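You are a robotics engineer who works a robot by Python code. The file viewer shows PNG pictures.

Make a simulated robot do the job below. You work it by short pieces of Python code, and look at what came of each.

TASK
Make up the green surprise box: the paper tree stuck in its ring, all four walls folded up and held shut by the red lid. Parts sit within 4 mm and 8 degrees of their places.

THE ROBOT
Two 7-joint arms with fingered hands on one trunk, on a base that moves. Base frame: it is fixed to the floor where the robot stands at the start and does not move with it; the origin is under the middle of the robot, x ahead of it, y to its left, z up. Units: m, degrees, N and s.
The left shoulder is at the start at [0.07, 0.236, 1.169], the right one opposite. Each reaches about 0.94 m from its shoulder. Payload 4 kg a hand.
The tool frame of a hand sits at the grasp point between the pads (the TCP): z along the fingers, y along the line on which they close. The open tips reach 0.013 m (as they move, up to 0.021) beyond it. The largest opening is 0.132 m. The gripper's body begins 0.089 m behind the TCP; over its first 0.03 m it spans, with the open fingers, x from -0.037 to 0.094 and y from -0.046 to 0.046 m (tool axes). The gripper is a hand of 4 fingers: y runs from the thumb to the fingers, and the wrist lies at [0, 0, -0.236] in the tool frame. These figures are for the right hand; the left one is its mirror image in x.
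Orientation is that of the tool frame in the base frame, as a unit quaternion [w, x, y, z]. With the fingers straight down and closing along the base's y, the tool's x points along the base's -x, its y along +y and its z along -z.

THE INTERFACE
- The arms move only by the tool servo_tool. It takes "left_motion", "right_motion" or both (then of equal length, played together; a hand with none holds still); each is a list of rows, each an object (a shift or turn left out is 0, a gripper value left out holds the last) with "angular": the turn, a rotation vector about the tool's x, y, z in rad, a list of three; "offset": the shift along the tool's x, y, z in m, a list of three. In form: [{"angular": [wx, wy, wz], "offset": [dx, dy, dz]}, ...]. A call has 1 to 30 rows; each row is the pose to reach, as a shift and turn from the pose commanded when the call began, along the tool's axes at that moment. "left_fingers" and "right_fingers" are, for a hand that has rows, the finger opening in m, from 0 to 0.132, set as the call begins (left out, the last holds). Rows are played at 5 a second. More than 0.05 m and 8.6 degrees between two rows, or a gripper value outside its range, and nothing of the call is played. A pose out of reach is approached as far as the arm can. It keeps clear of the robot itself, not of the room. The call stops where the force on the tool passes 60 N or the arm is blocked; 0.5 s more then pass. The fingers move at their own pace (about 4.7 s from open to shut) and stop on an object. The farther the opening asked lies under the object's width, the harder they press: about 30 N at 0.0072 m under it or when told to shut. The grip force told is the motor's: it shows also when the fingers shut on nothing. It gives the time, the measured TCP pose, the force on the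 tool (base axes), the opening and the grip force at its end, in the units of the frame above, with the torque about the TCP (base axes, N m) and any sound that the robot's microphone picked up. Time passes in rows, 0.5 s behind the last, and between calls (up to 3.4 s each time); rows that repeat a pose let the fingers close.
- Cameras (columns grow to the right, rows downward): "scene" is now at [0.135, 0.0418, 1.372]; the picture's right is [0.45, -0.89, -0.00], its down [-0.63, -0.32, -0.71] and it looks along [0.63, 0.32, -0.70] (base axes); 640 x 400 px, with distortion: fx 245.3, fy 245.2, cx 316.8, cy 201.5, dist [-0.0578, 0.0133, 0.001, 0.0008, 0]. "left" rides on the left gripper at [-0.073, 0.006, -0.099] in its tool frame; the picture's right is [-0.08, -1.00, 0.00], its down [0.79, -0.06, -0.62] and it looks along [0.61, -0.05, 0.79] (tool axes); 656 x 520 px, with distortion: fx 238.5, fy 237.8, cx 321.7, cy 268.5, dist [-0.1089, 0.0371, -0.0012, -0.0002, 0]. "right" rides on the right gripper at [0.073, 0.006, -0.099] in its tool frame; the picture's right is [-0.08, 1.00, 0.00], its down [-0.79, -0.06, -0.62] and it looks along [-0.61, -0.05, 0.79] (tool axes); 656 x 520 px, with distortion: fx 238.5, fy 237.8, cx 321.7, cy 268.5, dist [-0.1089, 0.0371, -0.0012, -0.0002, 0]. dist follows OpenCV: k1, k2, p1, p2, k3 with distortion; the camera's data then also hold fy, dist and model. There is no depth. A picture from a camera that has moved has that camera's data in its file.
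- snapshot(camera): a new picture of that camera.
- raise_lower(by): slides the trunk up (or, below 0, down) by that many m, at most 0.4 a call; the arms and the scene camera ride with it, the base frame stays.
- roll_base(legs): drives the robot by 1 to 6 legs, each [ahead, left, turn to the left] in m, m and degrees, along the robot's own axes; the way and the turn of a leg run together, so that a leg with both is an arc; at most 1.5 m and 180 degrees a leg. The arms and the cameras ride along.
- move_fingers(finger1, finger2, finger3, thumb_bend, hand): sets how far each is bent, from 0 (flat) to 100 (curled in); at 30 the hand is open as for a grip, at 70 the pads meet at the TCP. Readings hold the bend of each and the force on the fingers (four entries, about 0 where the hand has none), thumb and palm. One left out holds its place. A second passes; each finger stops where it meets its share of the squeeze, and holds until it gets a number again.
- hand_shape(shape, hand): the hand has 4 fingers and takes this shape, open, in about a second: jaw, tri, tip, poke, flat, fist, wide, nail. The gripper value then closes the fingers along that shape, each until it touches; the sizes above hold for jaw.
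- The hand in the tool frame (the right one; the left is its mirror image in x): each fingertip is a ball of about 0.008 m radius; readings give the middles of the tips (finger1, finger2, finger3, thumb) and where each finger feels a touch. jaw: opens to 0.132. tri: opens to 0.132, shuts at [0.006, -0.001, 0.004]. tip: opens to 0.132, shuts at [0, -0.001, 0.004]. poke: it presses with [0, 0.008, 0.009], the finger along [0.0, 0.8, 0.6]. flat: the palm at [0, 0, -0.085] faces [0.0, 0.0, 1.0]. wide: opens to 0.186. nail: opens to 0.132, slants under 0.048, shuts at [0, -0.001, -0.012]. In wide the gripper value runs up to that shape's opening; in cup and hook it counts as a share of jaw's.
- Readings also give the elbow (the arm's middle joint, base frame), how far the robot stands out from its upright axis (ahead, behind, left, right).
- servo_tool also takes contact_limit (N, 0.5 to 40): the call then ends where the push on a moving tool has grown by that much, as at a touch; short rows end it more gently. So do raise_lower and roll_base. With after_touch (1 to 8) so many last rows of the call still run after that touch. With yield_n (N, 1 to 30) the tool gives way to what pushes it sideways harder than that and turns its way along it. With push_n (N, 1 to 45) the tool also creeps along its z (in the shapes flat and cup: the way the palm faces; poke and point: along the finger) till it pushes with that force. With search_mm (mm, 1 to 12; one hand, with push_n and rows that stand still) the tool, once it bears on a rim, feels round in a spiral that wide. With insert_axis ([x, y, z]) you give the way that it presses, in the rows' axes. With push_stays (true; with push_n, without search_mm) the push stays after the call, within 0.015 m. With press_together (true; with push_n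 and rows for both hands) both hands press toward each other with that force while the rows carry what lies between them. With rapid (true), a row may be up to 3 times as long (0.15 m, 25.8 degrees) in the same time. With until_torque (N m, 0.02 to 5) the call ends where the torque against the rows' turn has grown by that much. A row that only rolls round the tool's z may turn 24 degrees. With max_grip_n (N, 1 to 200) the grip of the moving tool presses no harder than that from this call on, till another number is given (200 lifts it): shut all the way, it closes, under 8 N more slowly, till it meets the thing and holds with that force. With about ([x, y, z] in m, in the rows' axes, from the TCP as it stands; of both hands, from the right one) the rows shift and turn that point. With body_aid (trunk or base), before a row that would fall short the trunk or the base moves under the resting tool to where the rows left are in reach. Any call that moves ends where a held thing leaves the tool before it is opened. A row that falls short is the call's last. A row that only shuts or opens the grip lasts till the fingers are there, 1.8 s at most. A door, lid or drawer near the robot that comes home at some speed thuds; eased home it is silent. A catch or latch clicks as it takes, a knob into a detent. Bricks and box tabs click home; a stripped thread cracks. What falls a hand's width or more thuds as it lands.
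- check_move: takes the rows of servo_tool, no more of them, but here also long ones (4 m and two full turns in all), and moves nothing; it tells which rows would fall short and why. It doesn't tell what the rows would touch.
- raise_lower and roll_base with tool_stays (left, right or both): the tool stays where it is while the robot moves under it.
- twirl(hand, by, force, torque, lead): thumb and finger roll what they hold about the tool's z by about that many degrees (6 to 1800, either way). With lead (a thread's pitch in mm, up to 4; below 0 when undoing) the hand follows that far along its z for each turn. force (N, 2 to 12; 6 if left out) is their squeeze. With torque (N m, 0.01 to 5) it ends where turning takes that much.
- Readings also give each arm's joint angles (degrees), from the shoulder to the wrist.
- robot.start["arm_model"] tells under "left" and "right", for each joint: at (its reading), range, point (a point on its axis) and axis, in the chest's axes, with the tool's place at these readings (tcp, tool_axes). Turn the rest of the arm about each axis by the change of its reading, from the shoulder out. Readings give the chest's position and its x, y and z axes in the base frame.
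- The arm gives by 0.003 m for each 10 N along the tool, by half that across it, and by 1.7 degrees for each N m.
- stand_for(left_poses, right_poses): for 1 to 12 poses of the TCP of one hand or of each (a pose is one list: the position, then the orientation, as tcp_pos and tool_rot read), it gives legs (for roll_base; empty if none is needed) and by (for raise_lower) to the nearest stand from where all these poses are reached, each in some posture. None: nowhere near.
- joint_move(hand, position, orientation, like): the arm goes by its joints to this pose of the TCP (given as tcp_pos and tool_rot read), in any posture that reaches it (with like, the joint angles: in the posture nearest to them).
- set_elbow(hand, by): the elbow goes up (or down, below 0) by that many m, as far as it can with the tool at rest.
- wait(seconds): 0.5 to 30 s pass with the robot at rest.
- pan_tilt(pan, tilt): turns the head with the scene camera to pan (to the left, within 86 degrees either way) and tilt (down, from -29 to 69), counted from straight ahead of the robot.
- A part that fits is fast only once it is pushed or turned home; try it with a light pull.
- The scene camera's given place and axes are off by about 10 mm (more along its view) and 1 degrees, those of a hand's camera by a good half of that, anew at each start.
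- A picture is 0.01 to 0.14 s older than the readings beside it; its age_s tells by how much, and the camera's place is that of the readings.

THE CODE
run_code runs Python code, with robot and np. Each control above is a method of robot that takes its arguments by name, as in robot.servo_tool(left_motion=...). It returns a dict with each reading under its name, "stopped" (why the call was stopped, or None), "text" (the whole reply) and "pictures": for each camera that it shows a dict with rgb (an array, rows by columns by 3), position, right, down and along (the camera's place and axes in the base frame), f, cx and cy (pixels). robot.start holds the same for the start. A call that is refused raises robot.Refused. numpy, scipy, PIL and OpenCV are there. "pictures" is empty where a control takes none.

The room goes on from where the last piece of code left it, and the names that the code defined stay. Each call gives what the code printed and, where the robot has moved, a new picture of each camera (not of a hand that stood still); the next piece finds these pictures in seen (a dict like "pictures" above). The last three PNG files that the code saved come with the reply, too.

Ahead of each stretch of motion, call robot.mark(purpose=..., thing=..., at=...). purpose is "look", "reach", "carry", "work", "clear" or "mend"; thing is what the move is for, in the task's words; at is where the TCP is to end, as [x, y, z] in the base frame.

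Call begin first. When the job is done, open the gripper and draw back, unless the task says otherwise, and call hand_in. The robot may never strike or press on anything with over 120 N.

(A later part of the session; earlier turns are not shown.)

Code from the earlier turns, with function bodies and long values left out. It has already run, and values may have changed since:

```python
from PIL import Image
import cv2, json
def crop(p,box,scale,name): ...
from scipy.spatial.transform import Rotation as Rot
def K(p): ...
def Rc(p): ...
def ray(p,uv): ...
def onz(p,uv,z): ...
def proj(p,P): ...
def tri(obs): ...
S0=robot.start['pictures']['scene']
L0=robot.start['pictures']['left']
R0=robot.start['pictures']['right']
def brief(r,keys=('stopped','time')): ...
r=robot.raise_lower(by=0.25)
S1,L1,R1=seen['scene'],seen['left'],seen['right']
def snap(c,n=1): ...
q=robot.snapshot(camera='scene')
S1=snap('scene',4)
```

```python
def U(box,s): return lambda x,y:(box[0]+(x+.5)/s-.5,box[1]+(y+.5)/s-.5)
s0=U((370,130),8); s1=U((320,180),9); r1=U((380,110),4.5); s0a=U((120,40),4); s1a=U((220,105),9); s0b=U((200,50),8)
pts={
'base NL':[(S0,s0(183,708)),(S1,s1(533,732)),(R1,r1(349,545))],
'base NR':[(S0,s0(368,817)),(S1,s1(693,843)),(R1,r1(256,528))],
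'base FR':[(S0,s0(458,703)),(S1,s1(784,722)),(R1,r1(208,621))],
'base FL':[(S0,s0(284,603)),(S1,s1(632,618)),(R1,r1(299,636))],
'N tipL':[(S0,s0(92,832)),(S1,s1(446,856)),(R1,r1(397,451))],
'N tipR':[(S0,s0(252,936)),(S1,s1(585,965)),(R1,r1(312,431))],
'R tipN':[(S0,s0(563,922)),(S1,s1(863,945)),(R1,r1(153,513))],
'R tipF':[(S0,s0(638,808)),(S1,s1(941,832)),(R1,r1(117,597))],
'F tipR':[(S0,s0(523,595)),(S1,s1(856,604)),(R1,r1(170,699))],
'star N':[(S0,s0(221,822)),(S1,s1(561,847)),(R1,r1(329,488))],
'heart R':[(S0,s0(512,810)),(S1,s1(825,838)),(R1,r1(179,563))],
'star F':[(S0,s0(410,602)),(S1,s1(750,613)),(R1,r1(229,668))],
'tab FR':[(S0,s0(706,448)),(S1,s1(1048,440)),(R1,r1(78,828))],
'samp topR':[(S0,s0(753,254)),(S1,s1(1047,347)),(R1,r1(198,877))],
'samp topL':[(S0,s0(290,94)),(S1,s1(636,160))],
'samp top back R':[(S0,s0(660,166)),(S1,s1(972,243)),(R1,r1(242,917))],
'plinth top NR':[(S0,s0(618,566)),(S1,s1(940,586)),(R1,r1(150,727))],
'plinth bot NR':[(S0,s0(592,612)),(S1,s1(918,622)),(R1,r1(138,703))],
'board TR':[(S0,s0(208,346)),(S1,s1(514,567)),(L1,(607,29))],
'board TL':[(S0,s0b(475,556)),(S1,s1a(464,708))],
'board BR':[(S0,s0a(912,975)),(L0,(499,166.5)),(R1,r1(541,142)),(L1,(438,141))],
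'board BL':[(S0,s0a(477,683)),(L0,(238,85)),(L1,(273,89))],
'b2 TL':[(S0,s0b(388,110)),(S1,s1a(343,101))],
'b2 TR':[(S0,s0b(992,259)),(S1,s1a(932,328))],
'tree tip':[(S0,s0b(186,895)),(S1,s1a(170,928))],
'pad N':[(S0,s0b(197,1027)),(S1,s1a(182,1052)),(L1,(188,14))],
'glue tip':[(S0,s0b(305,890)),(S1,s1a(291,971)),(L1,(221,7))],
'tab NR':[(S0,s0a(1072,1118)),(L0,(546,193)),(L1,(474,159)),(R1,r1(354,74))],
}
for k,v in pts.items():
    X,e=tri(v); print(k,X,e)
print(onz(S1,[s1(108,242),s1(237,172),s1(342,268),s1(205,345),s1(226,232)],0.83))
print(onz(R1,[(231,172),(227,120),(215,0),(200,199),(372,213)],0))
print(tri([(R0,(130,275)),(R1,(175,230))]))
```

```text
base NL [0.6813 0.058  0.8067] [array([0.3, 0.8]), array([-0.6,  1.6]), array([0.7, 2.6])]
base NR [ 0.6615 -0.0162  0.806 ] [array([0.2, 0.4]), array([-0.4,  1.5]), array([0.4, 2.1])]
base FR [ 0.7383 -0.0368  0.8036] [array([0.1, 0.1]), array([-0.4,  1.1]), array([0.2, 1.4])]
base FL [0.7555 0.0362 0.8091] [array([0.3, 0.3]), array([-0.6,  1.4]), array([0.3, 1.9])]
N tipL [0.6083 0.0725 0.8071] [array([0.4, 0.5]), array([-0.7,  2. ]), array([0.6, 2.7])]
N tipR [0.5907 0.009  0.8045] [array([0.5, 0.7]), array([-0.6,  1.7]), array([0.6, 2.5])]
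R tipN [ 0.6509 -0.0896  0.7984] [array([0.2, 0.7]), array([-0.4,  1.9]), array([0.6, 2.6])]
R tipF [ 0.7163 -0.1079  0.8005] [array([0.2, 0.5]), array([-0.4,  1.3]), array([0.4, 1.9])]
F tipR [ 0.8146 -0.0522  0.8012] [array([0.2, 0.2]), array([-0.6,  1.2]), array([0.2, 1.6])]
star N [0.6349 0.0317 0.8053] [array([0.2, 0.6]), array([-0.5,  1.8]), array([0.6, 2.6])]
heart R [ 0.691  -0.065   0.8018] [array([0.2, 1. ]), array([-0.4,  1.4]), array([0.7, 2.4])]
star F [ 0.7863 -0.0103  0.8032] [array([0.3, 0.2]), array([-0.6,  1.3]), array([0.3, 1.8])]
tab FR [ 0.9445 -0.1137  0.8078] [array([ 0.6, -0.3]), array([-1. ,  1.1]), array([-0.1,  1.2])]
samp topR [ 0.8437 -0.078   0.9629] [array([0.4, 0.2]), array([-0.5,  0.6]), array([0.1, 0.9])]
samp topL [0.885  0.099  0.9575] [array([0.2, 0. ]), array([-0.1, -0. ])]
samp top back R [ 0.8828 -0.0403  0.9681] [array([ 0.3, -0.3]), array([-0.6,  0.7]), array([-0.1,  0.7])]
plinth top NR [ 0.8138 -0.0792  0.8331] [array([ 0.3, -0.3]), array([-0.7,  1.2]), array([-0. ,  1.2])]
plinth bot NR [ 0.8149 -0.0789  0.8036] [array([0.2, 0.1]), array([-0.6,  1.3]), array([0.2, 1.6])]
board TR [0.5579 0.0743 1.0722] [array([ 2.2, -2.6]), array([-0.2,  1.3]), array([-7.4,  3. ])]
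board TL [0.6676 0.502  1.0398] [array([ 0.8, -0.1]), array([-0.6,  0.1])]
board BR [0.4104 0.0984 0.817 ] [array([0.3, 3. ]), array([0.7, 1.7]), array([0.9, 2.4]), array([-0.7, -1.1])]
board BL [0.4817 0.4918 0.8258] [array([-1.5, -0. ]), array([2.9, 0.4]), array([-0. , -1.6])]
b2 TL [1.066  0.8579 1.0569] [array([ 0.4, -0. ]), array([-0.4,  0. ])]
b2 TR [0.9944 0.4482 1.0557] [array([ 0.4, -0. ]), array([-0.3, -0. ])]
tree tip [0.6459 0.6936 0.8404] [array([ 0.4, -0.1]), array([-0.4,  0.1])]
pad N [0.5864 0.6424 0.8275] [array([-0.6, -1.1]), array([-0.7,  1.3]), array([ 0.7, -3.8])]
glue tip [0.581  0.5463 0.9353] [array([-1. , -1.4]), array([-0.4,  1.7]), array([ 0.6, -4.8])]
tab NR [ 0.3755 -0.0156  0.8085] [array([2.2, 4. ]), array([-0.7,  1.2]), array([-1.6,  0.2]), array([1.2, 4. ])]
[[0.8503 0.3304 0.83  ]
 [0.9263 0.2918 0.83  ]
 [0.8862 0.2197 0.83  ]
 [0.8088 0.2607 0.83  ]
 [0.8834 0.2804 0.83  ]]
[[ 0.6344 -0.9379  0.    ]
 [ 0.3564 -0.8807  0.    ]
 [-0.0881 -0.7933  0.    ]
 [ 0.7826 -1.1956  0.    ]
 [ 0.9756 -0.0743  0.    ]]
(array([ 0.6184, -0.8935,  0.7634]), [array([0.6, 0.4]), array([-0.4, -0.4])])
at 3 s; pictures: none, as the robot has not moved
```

```python
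from scipy.optimize import least_squares
from scipy.spatial.transform import Slerp
AM=robot.start['arm_model']
def fk(h,q):
    m=AM[h];R=np.eye(3);t=np.zeros(3);P=[]
    for i in range(7):
        p=np.array(m['point'][i]);a=np.array(m['axis'][i]);a=a/np.linalg.norm(a)
        P.append(R@p+t)
        Ri=Rot.from_rotvec(a*np.radians(q[i]-m['at'][i])).as_matrix()
        t=R@(p-Ri@p)+t;R=R@Ri
    return R@np.array(m['tcp'])+t,R@np.array(m['tool_axes']).T,np.array(P)
def Rz(d): return Rot.from_euler('z',d,degrees=True).as_matrix()
def q2R(q): return Rot.from_quat([q[1],q[2],q[3],q[0]]).as_matrix()
def R2q(R): q=Rot.from_matrix(R).as_quat(); return [q[3],q[0],q[1],q[2]]
DOWN=np.diag([-1.,1,-1])
def ik(h,pos,R,base,zc,q0,w=1e-4):
    B=Rz(base[2]);pc=B.T@(np.array(pos)-np.array([base[0],base[1],zc]));Rch=B.T@R
    lo,hi=np.array(AM[h]['range']).T;q0=np.clip(np.array(q0,float),lo+1.1,hi-1.1)
    def f(q):
        p,Rq,P=fk(h,q)
        return np.r_[p-pc,0.3*Rot.from_matrix(Rq@Rch.T).as_rotvec(),w*np.radians(q-q0)]
    s=least_squares(f,q0,bounds=(lo+1,hi-1),max_nfev=80)
    p,Rq,P=fk(h,s.x)
    return s.x,np.linalg.norm(s.fun[:6]),P@B.T+np.array([base[0],base[1],zc])
print(onz(L1,[(236,262),(236,335),(150,62),(163,190)],0))
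for yaw in (0,-45,-90,-135,-180,45,90,135):
    q,e,P=ik('left',[0.66,0.71,0.83],Rz(yaw)@DOWN,[0.1,0.32,0],1.418,[20,80,0,60,-40,20,np.clip(-136+yaw,-170,170)])
    print(yaw,q.round(0),round(e,4),P[3])
TH=-10.3;O=np.array([0.376,-0.014,0])
def T(u,v,z=0): return O+Rz(TH)@np.array([u,v,z])
def Ti(P): return (np.array(P)-O)@Rz(TH)
print(robot.stand_for(left_poses=[[0.66,0.71,0.83]+R2q(Rz(180)@DOWN)]))
```

```text
[[-0.6403  0.9553  0.    ]
 [-1.583   1.0982 -0.    ]
 [ 0.5435  1.2183  0.    ]
 [-0.0948  1.3568  0.    ]]
0 [  58.   40.  -83.   53.  -64.  -11. -171.] 0.0 [0.4123 0.7552 1.2702]
-45 [  85.   31. -146.   68.  -33.   12. -171.] 0.0421 [0.4721 0.7172 1.3645]
-90 [ -65.  146.   16.  112.  -30.   -9. -171.] 0.2485 [0.4457 0.7427 1.5153]
-135 [ -65.  146.  -21.   55.   75.   72. -171.] 0.3942 [0.4354 0.759  1.5114]
-180 [ 34.  28. -15.  48. -73. -57. -23.] 0.0 [0.3679 0.7135 1.1803]
45 [  47.   37.  -55.   49.  -71.  -27. -138.] 0.0 [0.3932 0.7463 1.2327]
90 [ 48.  38. -59.  50. -70. -25. -92.] 0.0 [0.3956 0.7481 1.2376]
135 [ 52.  39. -69.  51. -68. -19. -42.] 0.0 [0.4024 0.7521 1.2512]
{'stopped': None, 'text': 'legs: [[0.15, 0.225, 0.0]]\nby: -0.1', 'legs': [[0.15, 0.225, 0.0]], 'by': -0.1, 'pictures': {}}
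at 3 s; pictures: scene
```

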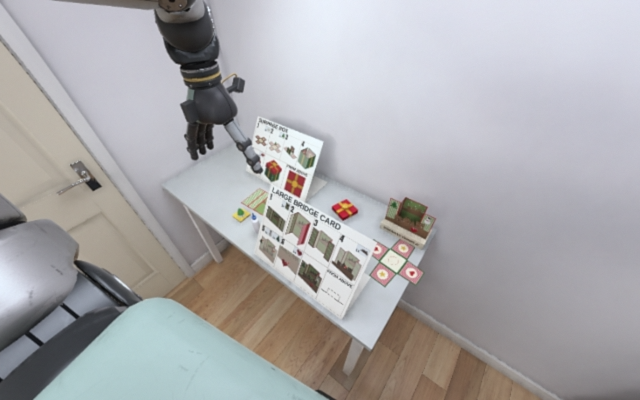

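```python
robot.mark(purpose='reach',thing='paper tree',at=[0.66,0.71,0.83])
r=robot.roll_base(legs=[[0.10,0.37,0]])
brief(r)
S2=snap('scene',4)
c=proj(S2,[0.85,0.65,0.9]);print(c)
crop(S2,(int(c[0])-75,int(c[1])-65,int(c[0])+75,int(c[1])+85),8,'a.png')
```

```text
{'stopped': None, 'time': 6.0}
left [0.508, 0.7481, 1.3488] [-0.001, 0.0, 1.0, 0.0] F [0.0, -0.6, 0.0] open 0.1321 grip 0.0 ff [0.0, 0.1, 0.0, 0.1, 0.0, 0.0]
right [0.4491, 0.0018, 1.3704] [-0.001, 0.0, 1.0, 0.001] F [-0.4, -0.3, -0.7] open 0.132 grip 0.0 ff [0.0, 0.1, 0.0, 0.0, 0.0, 0.0]
base [0.0978, 0.3703, -0.1] chest [0.102, 0.365, 1.4194] head [26.9, 44.6] out [0.508, 0.288, 0.54, 0.562]
[332.5161 214.1086]
at 6 s; pictures: scene, right, left, a.png
```

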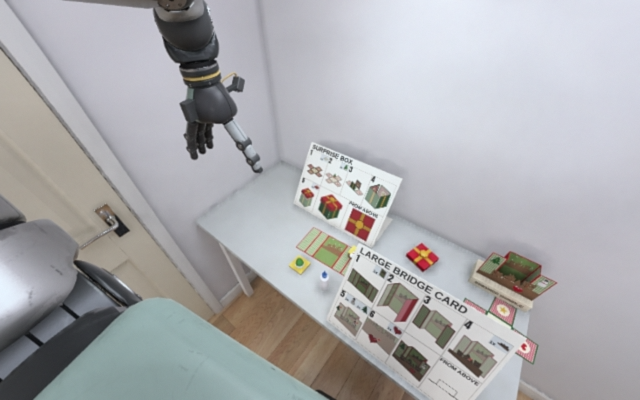

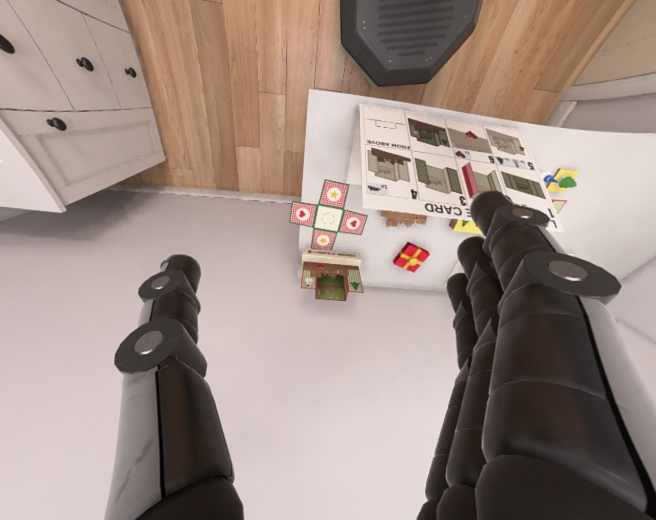

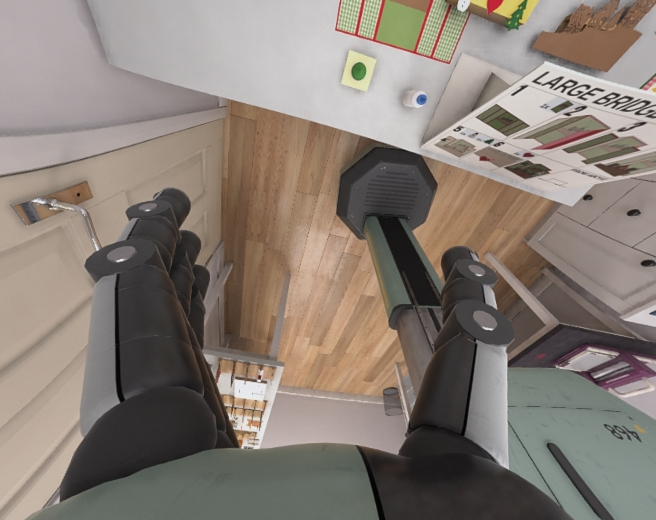

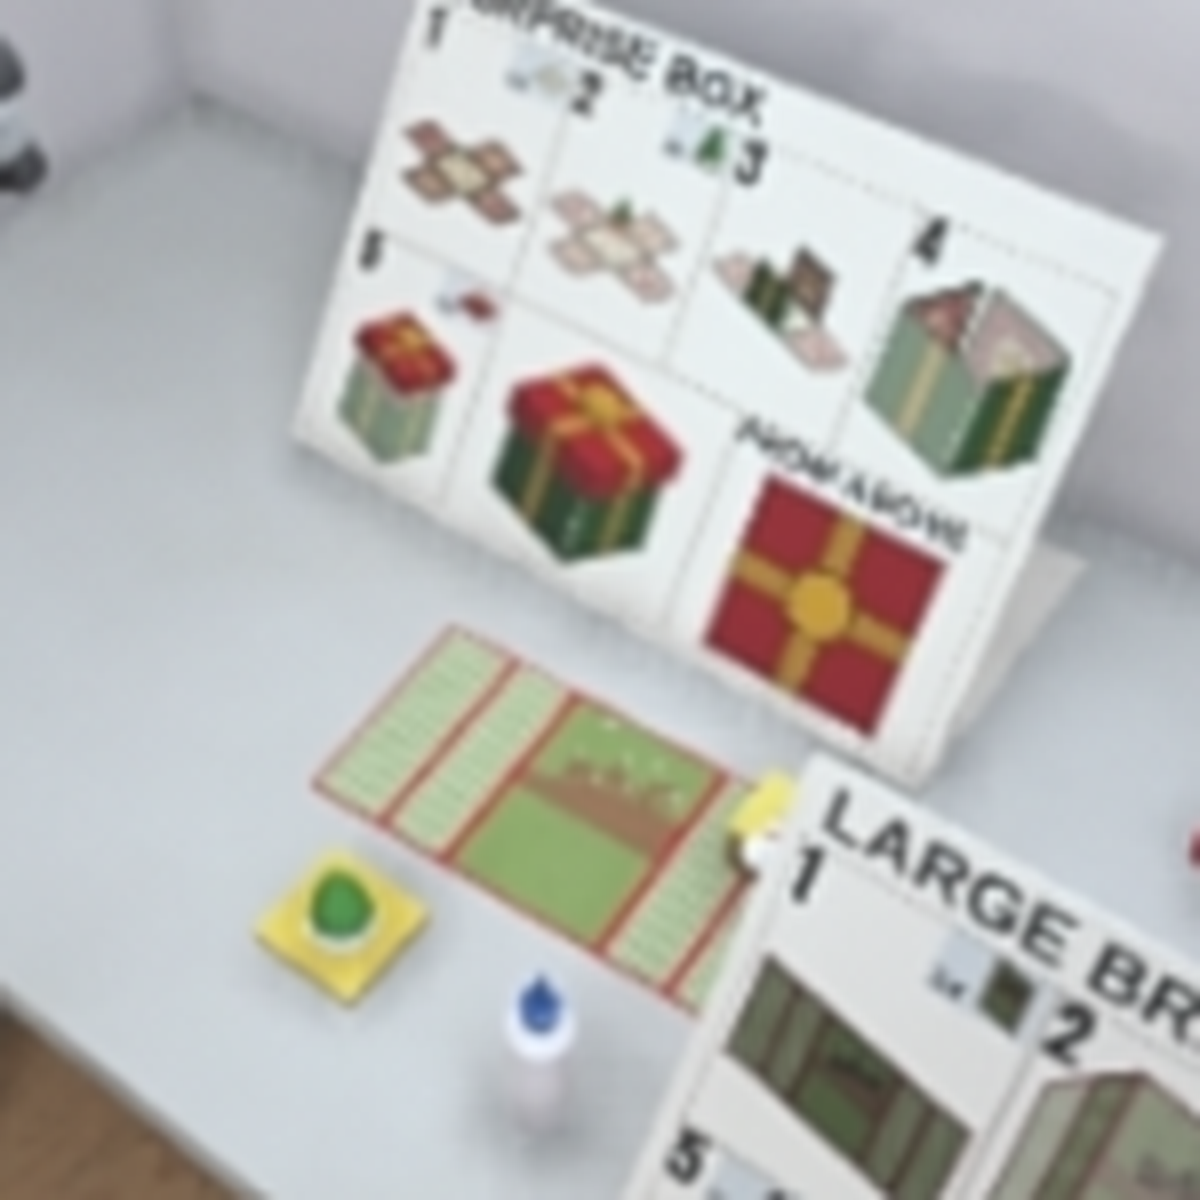

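```python
L2=snap('left',2);R2=snap('right',2)
crop(L2,(325,35,445,125),10,'a.png')
crop(R2,(280,165,440,310),8,'b.png')
crop(R2,(530,155,600,215),14,'c.png')
```

```text
at 6 s; pictures: a.png, b.png, c.png
```

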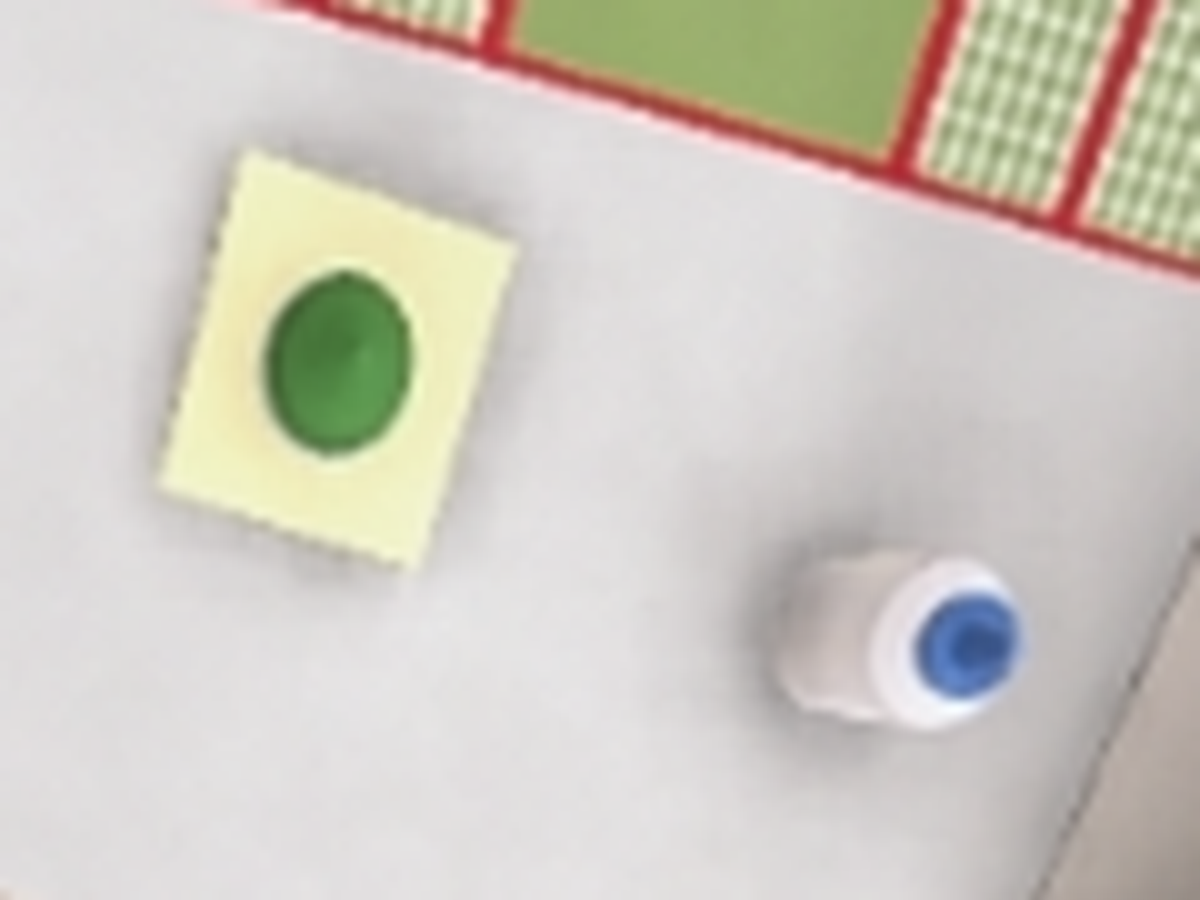

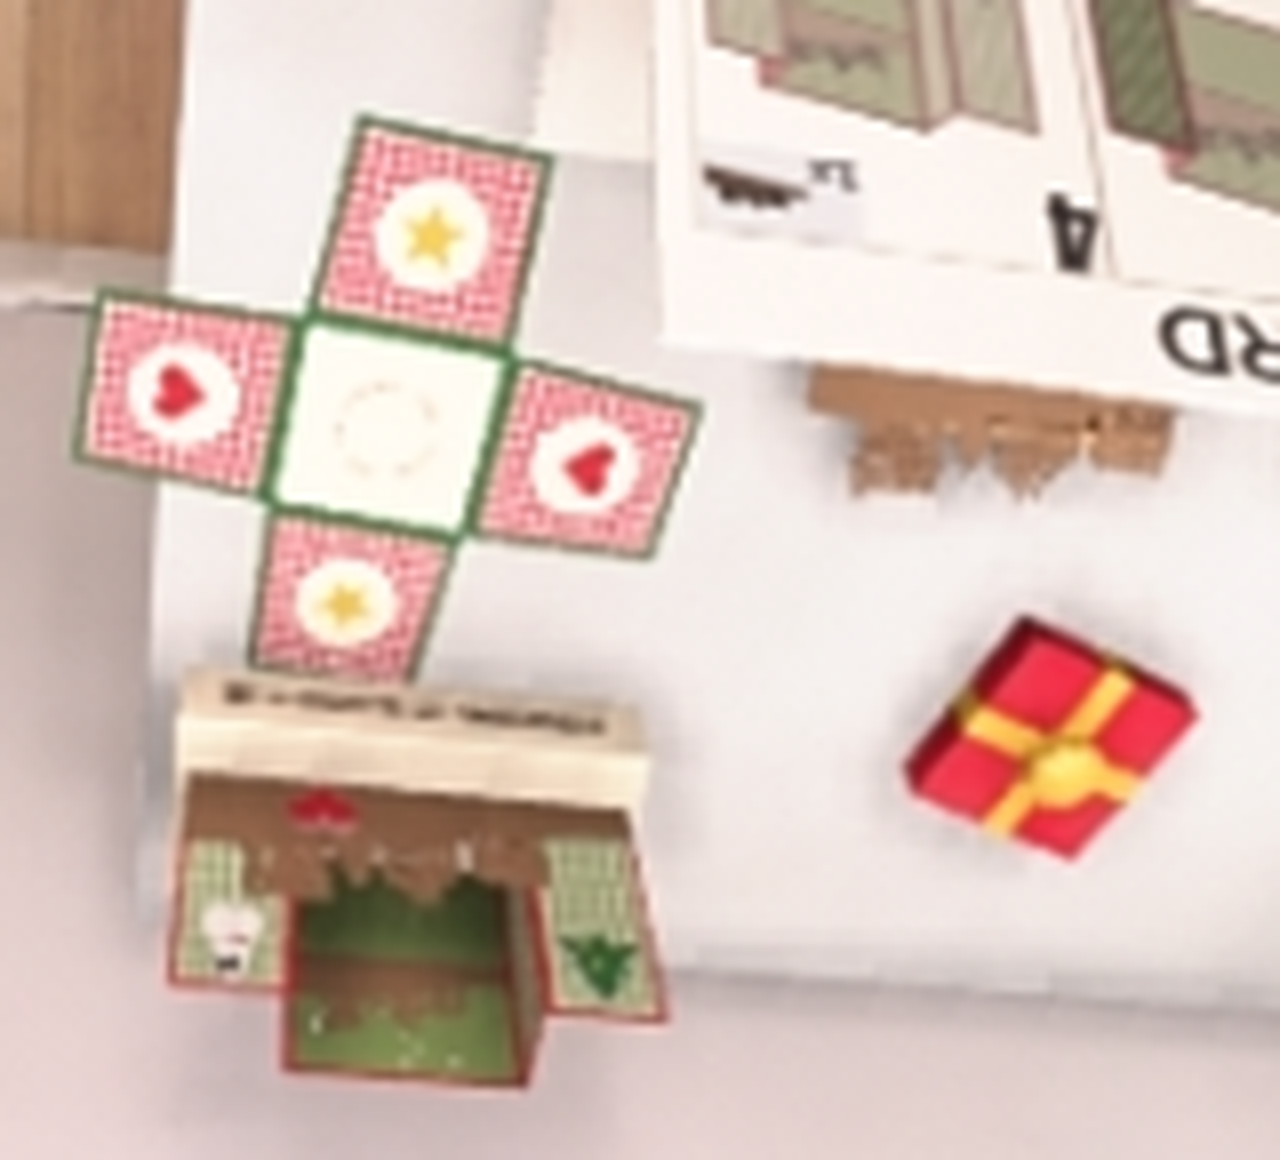

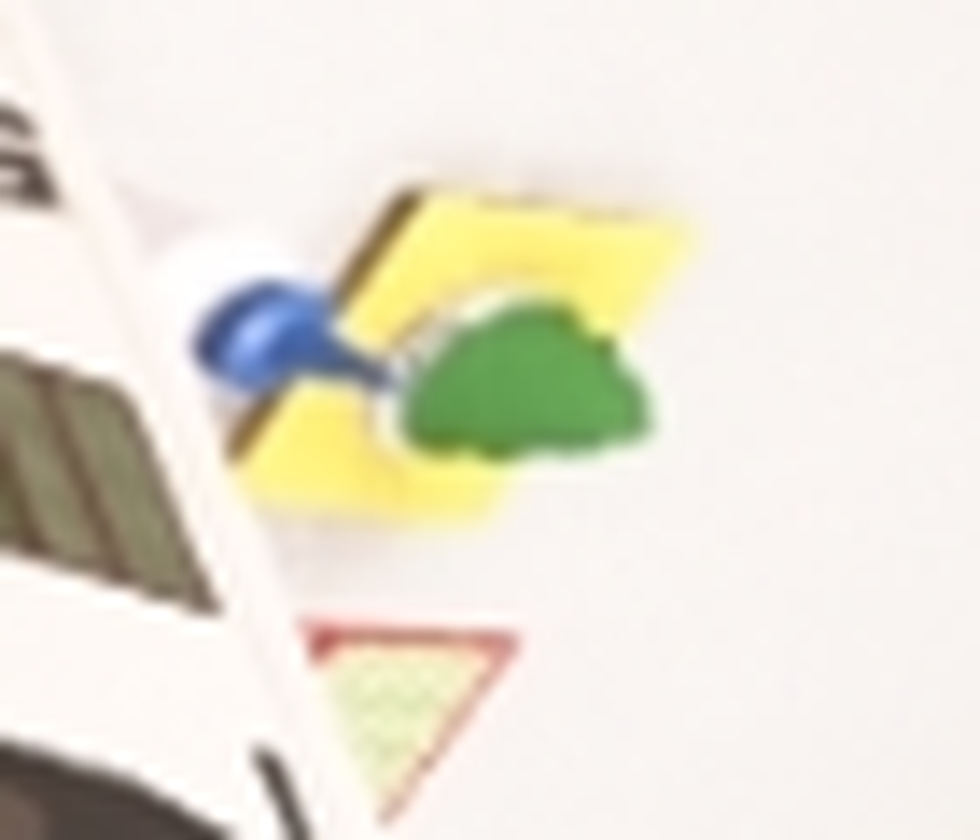

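```python
for p,c in ((S0,'scene'),(S1,'scene'),(S2,'scene'),(L0,'left'),(L1,'left'),(L2,'left'),(R0,'right'),(R1,'right'),(R2,'right')): p['cam']=c
l2=U((325,35),10); r2=U((280,165),8); r2c=U((530,155),14); s2=U((257,149),8)
def add(k,*o): pts.setdefault(k,[]).extend(o)
add('base NL',(R2,r2(512,355)));add('base NR',(R2,r2(303,318)));add('base FR',(R2,r2(265,503)));add('base FL',(R2,r2(463,536)))
add('N tipL',(R2,r2(555,155)));add('N tipR',(R2,r2(357,113)));add('R tipN',(R2,r2(96,287)));add('R tipF',(R2,r2(73,461)));add('F tipR',(R2,r2(248,667)))
add('star N',(R2,r2(432,236)));add('heart R',(R2,r2(179,393)));add('star F',(R2,r2(345,603)))
add('samp topR',(R2,r2(167,985)));add('samp topL',(R2,r2(668,1021)));add('samp top back R',(R2,r2(282,1072)))
add('board TR',(R2,r2(664,343)));add('board TL',(S2,s2(812,752)))
add('b2 TR',(S2,s2(1166,236)))
add('tree tip',(R2,r2c(652,430)),(L2,l2(345,345)))
add('pad N',(R2,r2c(428,190)),(L2,l2(417,574)),(S2,s2(349,1003)))
add('pad NL',(R2,r2c(700,222)),(L2,l2(159,483)),(S2,s2(253,930)),(S1,s1a(110,993)),(S0,s0b(123,978)))
add('pad FR',(R2,r2c(222,490)),(L2,l2(522,244)),(S2,s2(432,913)),(S1,s1a(274,980)))
add('pad FL',(R2,r2c(480,535)),(L2,l2(245,146)),(S2,s2(338,845)))
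add('glue tip',(R2,r2c(398,385)),(L2,l2(985,641)),(S2,s2(542,975)))
add('card NL',(R2,r2c(522,636)),(S2,s2(311,784)),(S1,s1a(187,877)),(S0,s0b(218,883)))
add('lid a',(S1,s1(108,242)),(R2,r2(1199,715)));add('lid b',(S1,s1(237,172)),(R2,r2(1073,862)))
add('lid c',(S1,s1(342,268)),(R2,r2(911,787)));add('lid d',(S1,s1(205,345)),(R2,r2(1033,634)))
add('tab NR',(R2,(309,89)),(L2,(573,207)))
CAL={c:np.zeros(6) for c in ('scene','left','right')}
def fix(p,cal=None):
    c=(cal or CAL)[p['cam']];R=Rc(p);q=dict(p)
    q['position']=np.array(p['position'])+R@c[3:]
    R=R@Rot.from_rotvec(c[:3]).as_matrix();q['right'],q['down'],q['along']=R.T
    return q
def ba(show=True):
    names=list(pts);X0=np.array([tri([(fix(p),uv) for p,uv in pts[k]])[0] for k in names])
    views={}
    for i,k in enumerate(names):
        for p,uv in pts[k]: views.setdefault(id(p),[p,[],[]]);views[id(p)][1].append(i);views[id(p)][2].append(uv)
    vs=list(views.values());cs=list(CAL)
    sig=np.array([[.01]*3+[.006,.006,.01],[.006]*3+[.0035,.0035,.006],[.006]*3+[.0035,.0035,.006]]).ravel()
    def f(x):
        cal={c:x[6*i:6*i+6] for i,c in enumerate(cs)};D=x[18:18+3*len(vs)].reshape(-1,3);X=x[18+3*len(vs):].reshape(-1,3)
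        return np.concatenate([x[:18]/sig,D.ravel()/.0015]+[((proj(fix(p,cal),X[ii]-D[j])-np.array(uv))/0.5).ravel() for j,(p,ii,uv) in enumerate(vs)])
    s=least_squares(f,np.r_[np.concatenate([CAL[c] for c in cs]),np.zeros(3*len(vs)),X0.ravel()],loss='soft_l1',f_scale=2,x_scale=.003)
    for i,c in enumerate(cs): CAL[c]=s.x[6*i:6*i+6];print(c,np.degrees(CAL[c][:3]),CAL[c][3:])
    print('rms',np.sqrt(np.mean(s.fun**2)))
    return dict(zip(names,s.x[18+3*len(vs):].reshape(-1,3)))
W=ba()
for k,X in W.items(): print(k,X,Ti(X)[:2],max(np.abs(proj(fix(p),X)-uv).max() for p,uv in pts[k]).round(1))
```

```text
scene [-0.3646 -0.2695  0.2103] [ 0.002   0.0011 -0.0215]
left [ 0.4065 -0.7372  0.0592] [-0.0004  0.0012 -0.0002]
right [0.057  0.0157 0.0662] [0.0011 0.0004 0.0095]
rms 0.6489213183937736
base NL [0.6761 0.0515 0.8048] [0.2836 0.1181] 0.5
base NR [ 0.6542 -0.0238  0.8073] [0.2755 0.0401] 0.3
base FR [ 0.7284 -0.0448  0.8076] [0.3523 0.0327] 0.6
base FL [0.7484 0.0294 0.8094] [0.3587 0.1093] 0.2
N tipL [0.6037 0.0672 0.8031] [0.2096 0.1206] 0.3
N tipR [0.5836 0.0015 0.8045] [0.2015 0.0524] 0.5
R tipN [ 0.6392 -0.0975  0.8045] [ 0.2739 -0.0351] 0.5
R tipF [ 0.7045 -0.1158  0.8072] [ 0.3414 -0.0414] 0.4
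F tipR [ 0.8034 -0.0599  0.806 ] [0.4288 0.0313] 0.3
star N [0.6288 0.0246 0.8043] [0.2418 0.0831] 0.4
heart R [ 0.6811 -0.0728  0.806 ] [ 0.3107 -0.0033] 0.2
star F [ 0.7767 -0.018   0.8062] [0.395  0.0677] 0.3
tab FR [ 0.9282 -0.1205  0.8153] [ 0.5624 -0.0061] 0.8
samp topR [ 0.8296 -0.0862  0.9695] [0.4592 0.0101] 0.4
samp topL [0.8581 0.0903 0.9722] [0.4557 0.1888] 0.4
samp top back R [ 0.8702 -0.0488  0.9737] [0.4924 0.0541] 0.5
plinth top NR [ 0.8007 -0.0869  0.8396] [0.4309 0.0042] 0.8
plinth bot NR [ 0.8019 -0.0866  0.8099] [0.432  0.0047] 0.4
board TR [0.5609 0.0683 1.0637] [0.1672 0.1141] 1.9
board TL [0.6371 0.483  1.0609] [0.168  0.5357] 0.9
board BR [0.4101 0.0981 0.805 ] [0.0136 0.1164] 1.0
board BL [0.4842 0.5038 0.8098] [0.0139 0.5288] 1.0
b2 TL [1.041  0.844  1.0691] [0.5009 0.9631] 0.2
b2 TR [0.968  0.4358 1.0691] [0.502  0.5484] 0.4
tree tip [0.6268 0.6874 0.8518] [0.1213 0.735 ] 0.7
pad N [0.5915 0.6619 0.8092] [0.0912 0.7035] 0.8
glue tip [0.5868 0.5643 0.9158] [0.104  0.6067] 3.0
tab NR [ 0.3735 -0.0183  0.7975] [-0.0016 -0.0047] 0.7
pad NL [0.6026 0.7199 0.8088] [0.0917 0.7626] 0.6
pad FR [0.6497 0.6489 0.81  ] [0.1508 0.7012] 0.9
pad FL [0.6613 0.7083 0.8117] [0.1516 0.7617] 0.5
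card NL [0.6909 0.742  0.8021] [0.1747 0.8002] 0.4
lid a [0.8474 0.3318 0.8211] [0.402  0.4245] 0.3
lid b [0.9253 0.2918 0.8188] [0.4857 0.3991] 0.1
lid c [0.8722 0.2131 0.8281] [0.4476 0.3122] 0.7
lid d [0.8105 0.2606 0.8107] [0.3784 0.3479] 0.4
at 6 s; pictures: none, as the robot has not moved
```

```python
LAST=r;CMD={}
def meas(h,r=None):
    r=r or LAST; return np.array(r[h+'_tcp_pos']),q2R(r[h+'_tool_rot'])
def sync(*hs):
    for h in hs or ('left','right'): CMD[h]=meas(h)
sync()
def rows(h,path):
    p0,R0=CMD[h]
    return [{'offset':(R0.T@(np.array(p)-p0)).tolist(),'angular':Rot.from_matrix(R0.T@R).as_rotvec().tolist()} for p,R in path]
def ease(n): 
    t=np.arange(1,n+1)/n; return 0.35*t+0.65*(3*t**2-2*t**3)
def line(a,b,n=None,v=0.035,w=6.0):
    (p0,R0),(p1,R1)=a,b;p1=np.array(p1,float);rv=Rot.from_matrix(R0.T@R1).as_rotvec()
    n=n or int(max(2,np.ceil(np.linalg.norm(p1-p0)/v),np.ceil(np.degrees(np.linalg.norm(rv))/w)))
    return [(p0+(p1-p0)*s,R0@Rot.from_rotvec(rv*s).as_matrix()) for s in ease(n)]
def play(left=None,right=None,check=False,quiet=False,**kw):
    global LAST
    a={}
    if left is not None:a['left_motion']=rows('left',left)
    if right is not None:a['right_motion']=rows('right',right)
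    if check:
        c=robot.check_move(**a);print('check:',c['text']);return c
    r=robot.servo_tool(**a,**kw);LAST=r
    for h,pa in (('left',left),('right',right)):
        if pa is not None:
            CMD[h]=(np.array(pa[-1][0],float),pa[-1][1]) if not r['stopped'] else meas(h)
    if not quiet or r['stopped']:
        brief(r)
        for l in r['text'].split('\n'):
            if 'sound' in l or 'heard' in l or 'mean' in l: print(l)
    return r
_snap=snap
def snap(c,n=2):
    p=_snap(c,n);p['cam']=c;p['r']={k:v for k,v in LAST.items() if k!='pictures'};return p
pa=line(CMD['left'],([0.627,0.686,0.90],DOWN))
c=play(left=pa,check=True)
print(c)
```

```text
check: left hand would fall short: row 11, 12, 13, 14 (row 11: joint 1, 2 at its end (1 is at the shoulder); short by 0.004 m and 0.0 degrees; another posture of the arm reaches the last pose; with body_aid the robot looks for a place from which the rows are in reach)
left fingertips at the last pose, as now bent (base frame): [[0.65, 0.762, 0.894], [0.627, 0.762, 0.894], [0.604, 0.762, 0.894], [0.627, 0.612, 0.895]]
{'stopped': None, 'text': 'left hand would fall short: row 11, 12, 13, 14 (row 11: joint 1, 2 at its end (1 is at the shoulder); short by 0.004 m and 0.0 degrees; another posture of the arm reaches the last pose; with body_aid the robot looks for a place from which the rows are in reach)\nleft fingertips at the last pose, as now bent (base frame): [[0.65, 0.762, 0.894], [0.627, 0.762, 0.894], [0.604, 0.762, 0.894], [0.627, 0.612, 0.895]]', 'left hand would fall short': 'row 11, 12, 13, 14 (row 11: joint 1, 2 at its end (1 is at the shoulder); short by 0.004 m and 0.0 degrees; another posture of the arm reaches the last pose; with body_aid the robot looks for a place from which the rows are in reach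)', 'left fingertips at the last pose, as now bent (base frame)': [[0.65, 0.762, 0.894], [0.627, 0.762, 0.894], [0.604, 0.762, 0.894], [0.627, 0.612, 0.895]], 'pictures': {}}
at 6 s; pictures: scene
```

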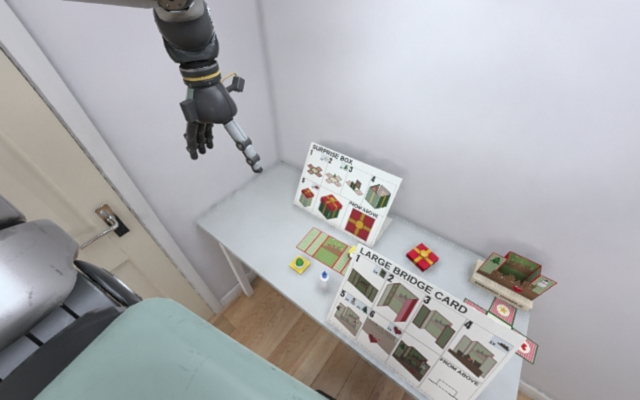

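```python
rng=np.random.default_rng(0)
def margin(h,q):
    lo,hi=np.array(AM[h]['range']).T;return np.minimum(q-lo,hi-q)[:6].min()
def sols(h,pos,R,base,zc,n=14):
    lo,hi=np.array(AM[h]['range']).T;out=[]
    for i in range(n):
        q,e,P=ik(h,pos,R,base,zc,lo+(hi-lo)*(0.15+0.7*rng.random(7)))
        if e<1e-3: out.append((q,P))
    out.sort(key=lambda s:s[1][3][2]);return out
def show(h,pos,R,base,zc,n=14,k=4):
    o=sols(h,pos,R,base,zc,n)
    if not o: print('   none');return
    for i in sorted(set(np.linspace(0,len(o)-1,k).round().astype(int))):
        q,P=o[i];print('  ',q.round(0),'elbow(t)',Ti(P[3]).round(2),'m',round(margin(h,q)))
for zc in (1.42,1.30,1.2,1.1):
    print('tree',zc);show('left',[0.627,0.686,0.83],DOWN,[0.1,0.367,0],zc)
b=T(0.0,-0.33);base=[b[0],b[1],TH]
print(base)
def Rax(z,y):
    z=np.array(z,float);z/=np.linalg.norm(z);y=np.array(y,float);y=y-z*(y@z);y/=np.linalg.norm(y);return np.c_[np.cross(y,z),y,z]
for zc in (1.42,1.30,1.2,1.1):
    print('box',zc);show('left',T(.317,.07,.83),DOWN,base,zc)
    print('lid',zc);show('left',T(.43,.365,.82),Rz(90)@DOWN,base,zc)
    print('fold',zc);show('right',T(.317,-.03,.80),Rz(TH)@Rax([0,1,-.3],[0,0,-1]),base,zc)
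```

```text
tree 1.42
   [ 25.  20.  -4.  62. -82. -70. 166.] elbow(t) [-0.17  0.71  1.14] m 2
   [ 40. -19.  48.  63.  80. -49. -21.] elbow(t) [-0.07  0.52  1.17] m 4
   [  50.   41.  -73.   67.  -68.  -22. -162.] elbow(t) [-0.13  0.81  1.25] m 16
   [ 79. -17. 130.  74.  46.   1. -61.] elbow(t) [0.02 0.55 1.34] m 6
tree 1.3
   [  14.    7.    3.   95.   16. -110.   70.] elbow(t) [-0.21  0.63  0.97] m 5
   [  18.   -4.   23.   94.  -31. -111.   98.] elbow(t) [-0.18  0.58  0.98] m 4
   [  60.   48.  -72.   84.  -83.  -19. -148.] elbow(t) [-0.13  0.84  1.18] m 1
   [104. -13. 146.  93.  37.  11. -78.] elbow(t) [0.03 0.57 1.36] m 1
tree 1.2
   [  97.   50. -111.   97.  -74.    3. -134.] elbow(t) [-0.12  0.86  1.22] m 10
   [ 105.   48. -123.   98.  -67.    7. -132.] elbow(t) [-0.11  0.85  1.25] m 17
   [111. -22. 133. 100.  53.  14. -75.] elbow(t) [0.02 0.52 1.3 ] m 1
   [111. -22. 133. 100.  53.  14. -75.] elbow(t) [0.02 0.52 1.3 ] m 1
tree 1.1
   [ 109.   51. -110.  100.  -83.   11. -133.] elbow(t) [-0.13  0.86  1.17] m 1
   [125. -22. 134. 104.  54.  25. -77.] elbow(t) [-0.02  0.51  1.27] m 1
   [ -44.  146.   25.  105.  -48.   27. -121.] elbow(t) [-0.13  0.79  1.29] m 1
   [ -44.  146.   25.  105.  -48.   27. -121.] elbow(t) [-0.13  0.79  1.29] m 1
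[np.float64(0.31699526901160463), np.float64(-0.33868206251806876), -10.3]
box 1.42
   [-14.  -2.  21. 107.  38. -94.  41.] elbow(t) [ 0.01 -0.1   1.08] m 21
   [-11. -11.  40. 108. -22. -94.  82.] elbow(t) [ 0.03 -0.14  1.08] m 12
   [-14.  -6.  27. 108.  18. -94.  55.] elbow(t) [ 0.01 -0.12  1.08] m 17
   [ 60. -22. 109. 104.  66. -34. -69.] elbow(t) [ 0.35 -0.2   1.24] m 1
lid 1.42
   [ 41.  31.  53.  21.  40. -63.  96.] elbow(t) [0.27 0.11 1.22] m 19
   [ 49.  38.  59.   3.  42. -50.  92.] elbow(t) [0.27 0.14 1.26] m 1
   [  57.   50. -121.   23.  -39.   36.  -83.] elbow(t) [0.26 0.15 1.28] m 21
   [  58.   51. -124.   25.  -37.   37.  -80.] elbow(t) [0.26 0.16 1.28] m 23
fold 1.42
   [  22.   -6.  -79.   41.  -18.   25. -171.] elbow(t) [ 0.2  -0.5   1.11] m 17
   [  30.   -6. -108.   42.    9.   27. -140.] elbow(t) [ 0.23 -0.5   1.12] m 17
   [  34.   -9. -124.   39.   24.   24. -123.] elbow(t) [ 0.24 -0.48  1.13] m 14
   [  35.  -11. -132.   37.   31.   21. -114.] elbow(t) [ 0.24 -0.47  1.13] m 12
box 1.3
   [  -4.  -14.   43.  125.  -20. -114.   74.] elbow(t) [ 0.07 -0.16  0.96] m 1
   [ -16.    5.   20.  125.   26. -114.   58.] elbow(t) [ 0.   -0.05  0.96] m 1
   [  41.   83.  -71.  123.  -68.  -20. -135.] elbow(t) [0.12 0.25 1.25] m 16
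   [ -55.  125.   -1.  125.  -28.  -11. -123.] elbow(t) [0.25 0.19 1.39] m 11
lid 1.3
   [ 23.  27.  46.  63.   0. -98. 138.] elbow(t) [0.21 0.08 1.03] m 17
   [  32.   51.   19.   33.  -83.  -63. -136.] elbow(t) [0.2  0.18 1.14] m 1
   [  49.   66.  -54.   40.  -76.   -8. -112.] elbow(t) [0.21 0.21 1.21] m 8
   [ 85.  34. 127.  51.  59.  18.   9.] elbow(t) [0.34 0.12 1.26] m 20
fold 1.3
   [  3.  -5. -41.  73. -47. -11. 171.] elbow(t) [ 0.11 -0.51  0.96] m 18
   [  16.    4.  -65.   76.  -29.    0. -170.] elbow(t) [ 0.18 -0.56  0.97] m 27
   [  26.    8.  -82.   78.  -16.    4. -157.] elbow(t) [ 0.23 -0.58  0.99] m 31
   [  55.   -1. -130.   77.   26.    1. -118.] elbow(t) [ 0.34 -0.54  1.08] m 17
box 1.2
   [  88.  -22.  100.  133.   83.   -9. -100.] elbow(t) [ 0.4  -0.2   1.18] m 1
   [  69.   88.  -81.  133.  -81.   -9. -126.] elbow(t) [0.11 0.25 1.19] m 3
   [ 120.   -6.  134.  135.   41.   -2. -106.] elbow(t) [ 0.38 -0.11  1.36] m 9
   [ 132.    9.  146.  135.   19.   -0. -109.] elbow(t) [ 0.34 -0.03  1.41] m 1
lid 1.2
   [  26.   29.   45.   74.   -0. -112.  139.] elbow(t) [0.22 0.1  0.95] m 3
   [ 93.  29. 109.  59.  73.  13.  12.] elbow(t) [0.36 0.1  1.2 ] m 11
   [-51. 126. -14.  72. -22.  38. -57.] elbow(t) [0.24 0.19 1.3 ] m 15
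   [-53. 131. -21.  73. -10.  40. -49.] elbow(t) [0.26 0.18 1.31] m 13
fold 1.2
   [  12.    4.  -56.   94.  -39.  -15. -165.] elbow(t) [ 0.16 -0.57  0.86] m 27
   [ -8. -19. -23.  90. -65. -35. 171.] elbow(t) [ 0.05 -0.44  0.87] m 4
   [  46.   12.  -99.   96.   -3.   -6. -135.] elbow(t) [ 0.31 -0.61  0.96] m 35
   [  64.    5. -123.   96.   18.   -8. -118.] elbow(t) [ 0.37 -0.57  1.03] m 24
box 1.1
   [   3.  102.   -0.  138.  -83.   10. -121.] elbow(t) [0.1  0.25 1.17] m 1
   [   2.  105.   -2.  138.  -79.   10. -121.] elbow(t) [0.1  0.24 1.19] m 5
   [  -4.  130.  -13.  139.  -49.   14. -118.] elbow(t) [0.11 0.18 1.31] m 5
   [  -9.  143.  -19.  140.  -32.   15. -117.] elbow(t) [0.14 0.12 1.37] m 4
lid 1.1
   [102.  27.  98.  61.  83.  16.  12.] elbow(t) [0.36 0.09 1.16] m 1
   [106.  27. 104.  64.  77.  22.   9.] elbow(t) [0.35 0.09 1.18] m 7
   [-36. 119.   0.  70. -60.  35. -81.] elbow(t) [0.19 0.21 1.22] m 24
   [-41. 140. -36.  78.  -0.  47. -42.] elbow(t) [0.25 0.14 1.28] m 7
fold 1.1
   [  45.   13.  -84.  109.  -18.  -17. -131.] elbow(t) [ 0.31 -0.61  0.86] m 35
   [  58.   13.  -99.  109.   -5.  -16. -122.] elbow(t) [ 0.36 -0.61  0.91] m 35
   [  62.   12. -103.  109.   -1.  -16. -119.] elbow(t) [ 0.37 -0.61  0.93] m 35
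   [  68.   10. -110.  109.    4.  -16. -115.] elbow(t) [ 0.39 -0.6   0.96] m 33
at 6 s; pictures: none, as the robot has not moved
```

```python
q0=np.array(LAST['left_joint angles']);print(q0)
b0=[0.1,0.366,0]
for yaw in (0,30):
  for z in (0.95,0.90):
    q,e,P=ik('left',[0.627,0.686,z],Rz(yaw)@DOWN,b0,1.419,[55,50,-75,75,-68,-20,-150+yaw]);print(yaw,z,q.round(0),e,P[3])
q,e,P=ik('left',[0.627,0.686,0.92],DOWN,b0,1.419,[55,50,-75,75,-68,-20,-150])
for s in np.linspace(0,1,11):
    p,R,P=fk('left',q0+(q-q0)*s);print(round(s,1),p+[0.1,0.366,1.419],R[:,2],P[3]+[0.1,0.366,1.419])
for mid in ([0.5,0.78,1.05],[0.45,0.80,1.0],[0.7,0.75,1.1],[0.6,0.85,1.05]):
    pa=line(CMD['left'],(mid,DOWN));pa+=line(pa[-1],([0.627,0.686,0.83],DOWN))
    print(mid);play(left=pa,check=True)
```

```text
[  -3.   138.3   15.2  117.2  -70.5   46.  -136.2]
0 0.95 [  62.   48.  -75.   85.  -82.  -18. -147.] 1.7177117472417654e-08 [0.3962 0.8402 1.3075]
0 0.9 [  58.   46.  -76.   79.  -76.  -19. -152.] 8.321363415665073e-09 [0.396  0.8295 1.2867]
30 0.95 [  62.   48.  -75.   85.  -82.  -18. -117.] 1.717579573399604e-08 [0.3962 0.8402 1.3075]
30 0.9 [  58.   46.  -76.   79.  -76.  -19. -122.] 7.499607398397582e-09 [0.396  0.8295 1.2867]
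0.0 [0.5038 0.7489 1.35  ] [ 0.0031 -0.0003 -1.    ] [0.2114 0.8264 1.6824]
0.1 [0.5142 0.8072 1.3335] [ 0.1074 -0.0712 -0.9917] [0.1852 0.8687 1.6429]
0.2 [0.5187 0.8548 1.2982] [ 0.1788 -0.1262 -0.9758] [0.1687 0.9031 1.5946]
0.3 [0.522  0.8852 1.2466] [ 0.2154 -0.1725 -0.9612] [0.1638 0.9284 1.5409]
0.4 [0.5275 0.8947 1.1845] [ 0.219  -0.2133 -0.9521] [0.1713 0.944  1.4856]
0.5 [0.5369 0.8831 1.1191] [ 0.1938 -0.2466 -0.9496] [0.191  0.9493 1.4325]
0.6 [0.5498 0.8537 1.0572] [ 0.1465 -0.2647 -0.9531] [0.2216 0.9444 1.3852]
0.7 [0.5651 0.8124 1.004 ] [ 0.0873 -0.257  -0.9625] [0.2607 0.9298 1.3467]
0.8 [0.5824 0.7663 0.9625] [ 0.0306 -0.2131 -0.9766] [0.3054 0.906  1.3193]
0.9 [0.6022 0.7225 0.9342] [-0.005  -0.1268 -0.9919] [0.3524 0.8741 1.3042]
1.0 [0.627 0.686 0.92 ] [-0. -0. -1.] [0.3983 0.8352 1.3015]
[0.5, 0.78, 1.05]
check: left hand would fall short: row 14, 15, 16, 17 (row 14: joint 1, 2 at its end (1 is at the shoulder); short by 0.041 m and 0.0 degrees; another posture of the arm reaches the last pose; with body_aid the robot looks for a place from which the rows are in reach)
left fingertips at the last pose, as now bent (base frame): [[0.65, 0.762, 0.824], [0.627, 0.762, 0.824], [0.604, 0.762, 0.824], [0.627, 0.612, 0.825]]
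[0.45, 0.8, 1.0]
check: left hand would fall short: row 15, 16, 17, 18, 19 (row 15: joint 1, 2 at its end (1 is at the shoulder); short by 0.012 m and 0.0 degrees; another posture of the arm reaches the last pose; with body_aid the robot looks for a place from which the rows are in reach)
left fingertips at the last pose, as now bent (base frame): [[0.65, 0.762, 0.824], [0.627, 0.762, 0.824], [0.604, 0.762, 0.824], [0.627, 0.612, 0.825]]
[0.7, 0.75, 1.1]
check: left hand would fall short: row 13, 14, 15, 16, 17, 18 (row 13: joint 1, 2 at its end (1 is at the shoulder); short by 0.028 m and 0.0 degrees; another posture of the arm reaches the last pose; with body_aid the robot looks for a place from which the rows are in reach)
left fingertips at the last pose, as now bent (base frame): [[0.65, 0.762, 0.824], [0.627, 0.762, 0.824], [0.604, 0.762, 0.824], [0.627, 0.612, 0.825]]
[0.6, 0.85, 1.05]
check: left hand would fall short: row 14, 15, 16, 17, 18 (row 14: joint 1, 2 at its end (1 is at the shoulder); short by 0.015 m and 0.0 degrees; another posture of the arm reaches the last pose; with body_aid the robot looks for a place from which the rows are in reach)
left fingertips at the last pose, as now bent (base frame): [[0.65, 0.762, 0.824], [0.627, 0.762, 0.824], [0.604, 0.762, 0.824], [0.627, 0.612, 0.825]]
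at 6 s; pictures: scene
```

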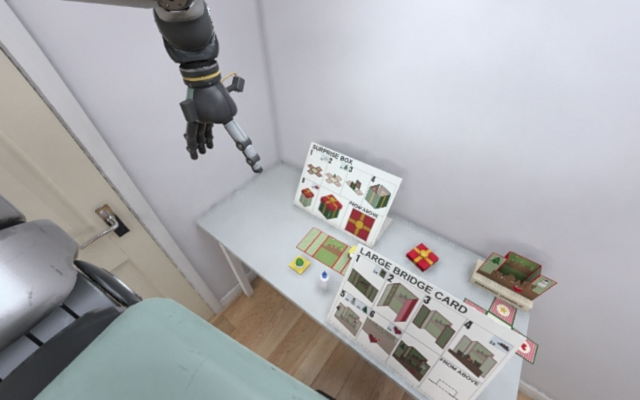

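```python
robot.mark(purpose='reach',thing='paper tree',at=[0.627,0.686,0.83])
LAST=robot.raise_lower(by=-0.23);sync()
pa=line(CMD['left'],([0.627,0.686,0.90],DOWN),n=11)
c=play(left=pa+line(pa[-1],([0.627,0.686,0.82],DOWN)),check=True)
if 'short' not in c['text']:
    r=play(left=pa,left_fingers=0.056)
    print(r['left_fingertips'],r['left_bend'],r['left_joint angles'])
    L3=snap('left');S3=snap('scene',4);R3=snap('right')
    c=proj(L3,[0.627,0.686,0.83]).astype(int);print(c)
    crop(L3,(c[0]-100,c[1]-80,c[0]+100,c[1]+160),5,'a.png')
    c=proj(S3,[0.627,0.686,0.88]).astype(int);print(c)
    crop(S3,(c[0]-50,c[1]-60,c[0]+50,c[1]+40),10,'b.png')
```

```text
check: every row is in reach
left fingertips at the last pose, as now bent (base frame): [[0.648, 0.76, 0.815], [0.625, 0.76, 0.815], [0.602, 0.76, 0.815], [0.625, 0.61, 0.816]]
{'stopped': None, 'time': 12.6}
left [0.625, 0.6869, 0.8987] [-0.001, 0.0, 1.0, 0.0] F [0.1, 0.3, -0.2] open 0.056 grip 0.0 ff [0.0, 0.0, 0.0, 0.0, 0.1, 0.0]
right [0.4496, 0.0038, 1.1417] [-0.001, 0.0, 1.0, 0.0] F [-0.2, 0.1, 0.2] open 0.132 grip 0.1 ff [0.0, 0.1, 0.0, 0.0, 0.0, 0.0]
base [0.0978, 0.3706, -0.1] chest [0.1032, 0.369, 1.1886] head [26.9, 44.6] out [0.626, 0.288, 0.53, 0.559]
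[[-0.0231, 0.0349, 0.0046], [0.0005, 0.0351, 0.0047], [0.023, 0.0351, 0.005], [0.0003, -0.0385, 0.0039]] [53.0, 53.0, 53.0, 53.0] [-49.7, 139.9, 32.9, 105.2, -55.2, 21.6, -123.4]
[320 205]
[292 212]
at 13 s; pictures: scene, right, left, a.png, b.png
```

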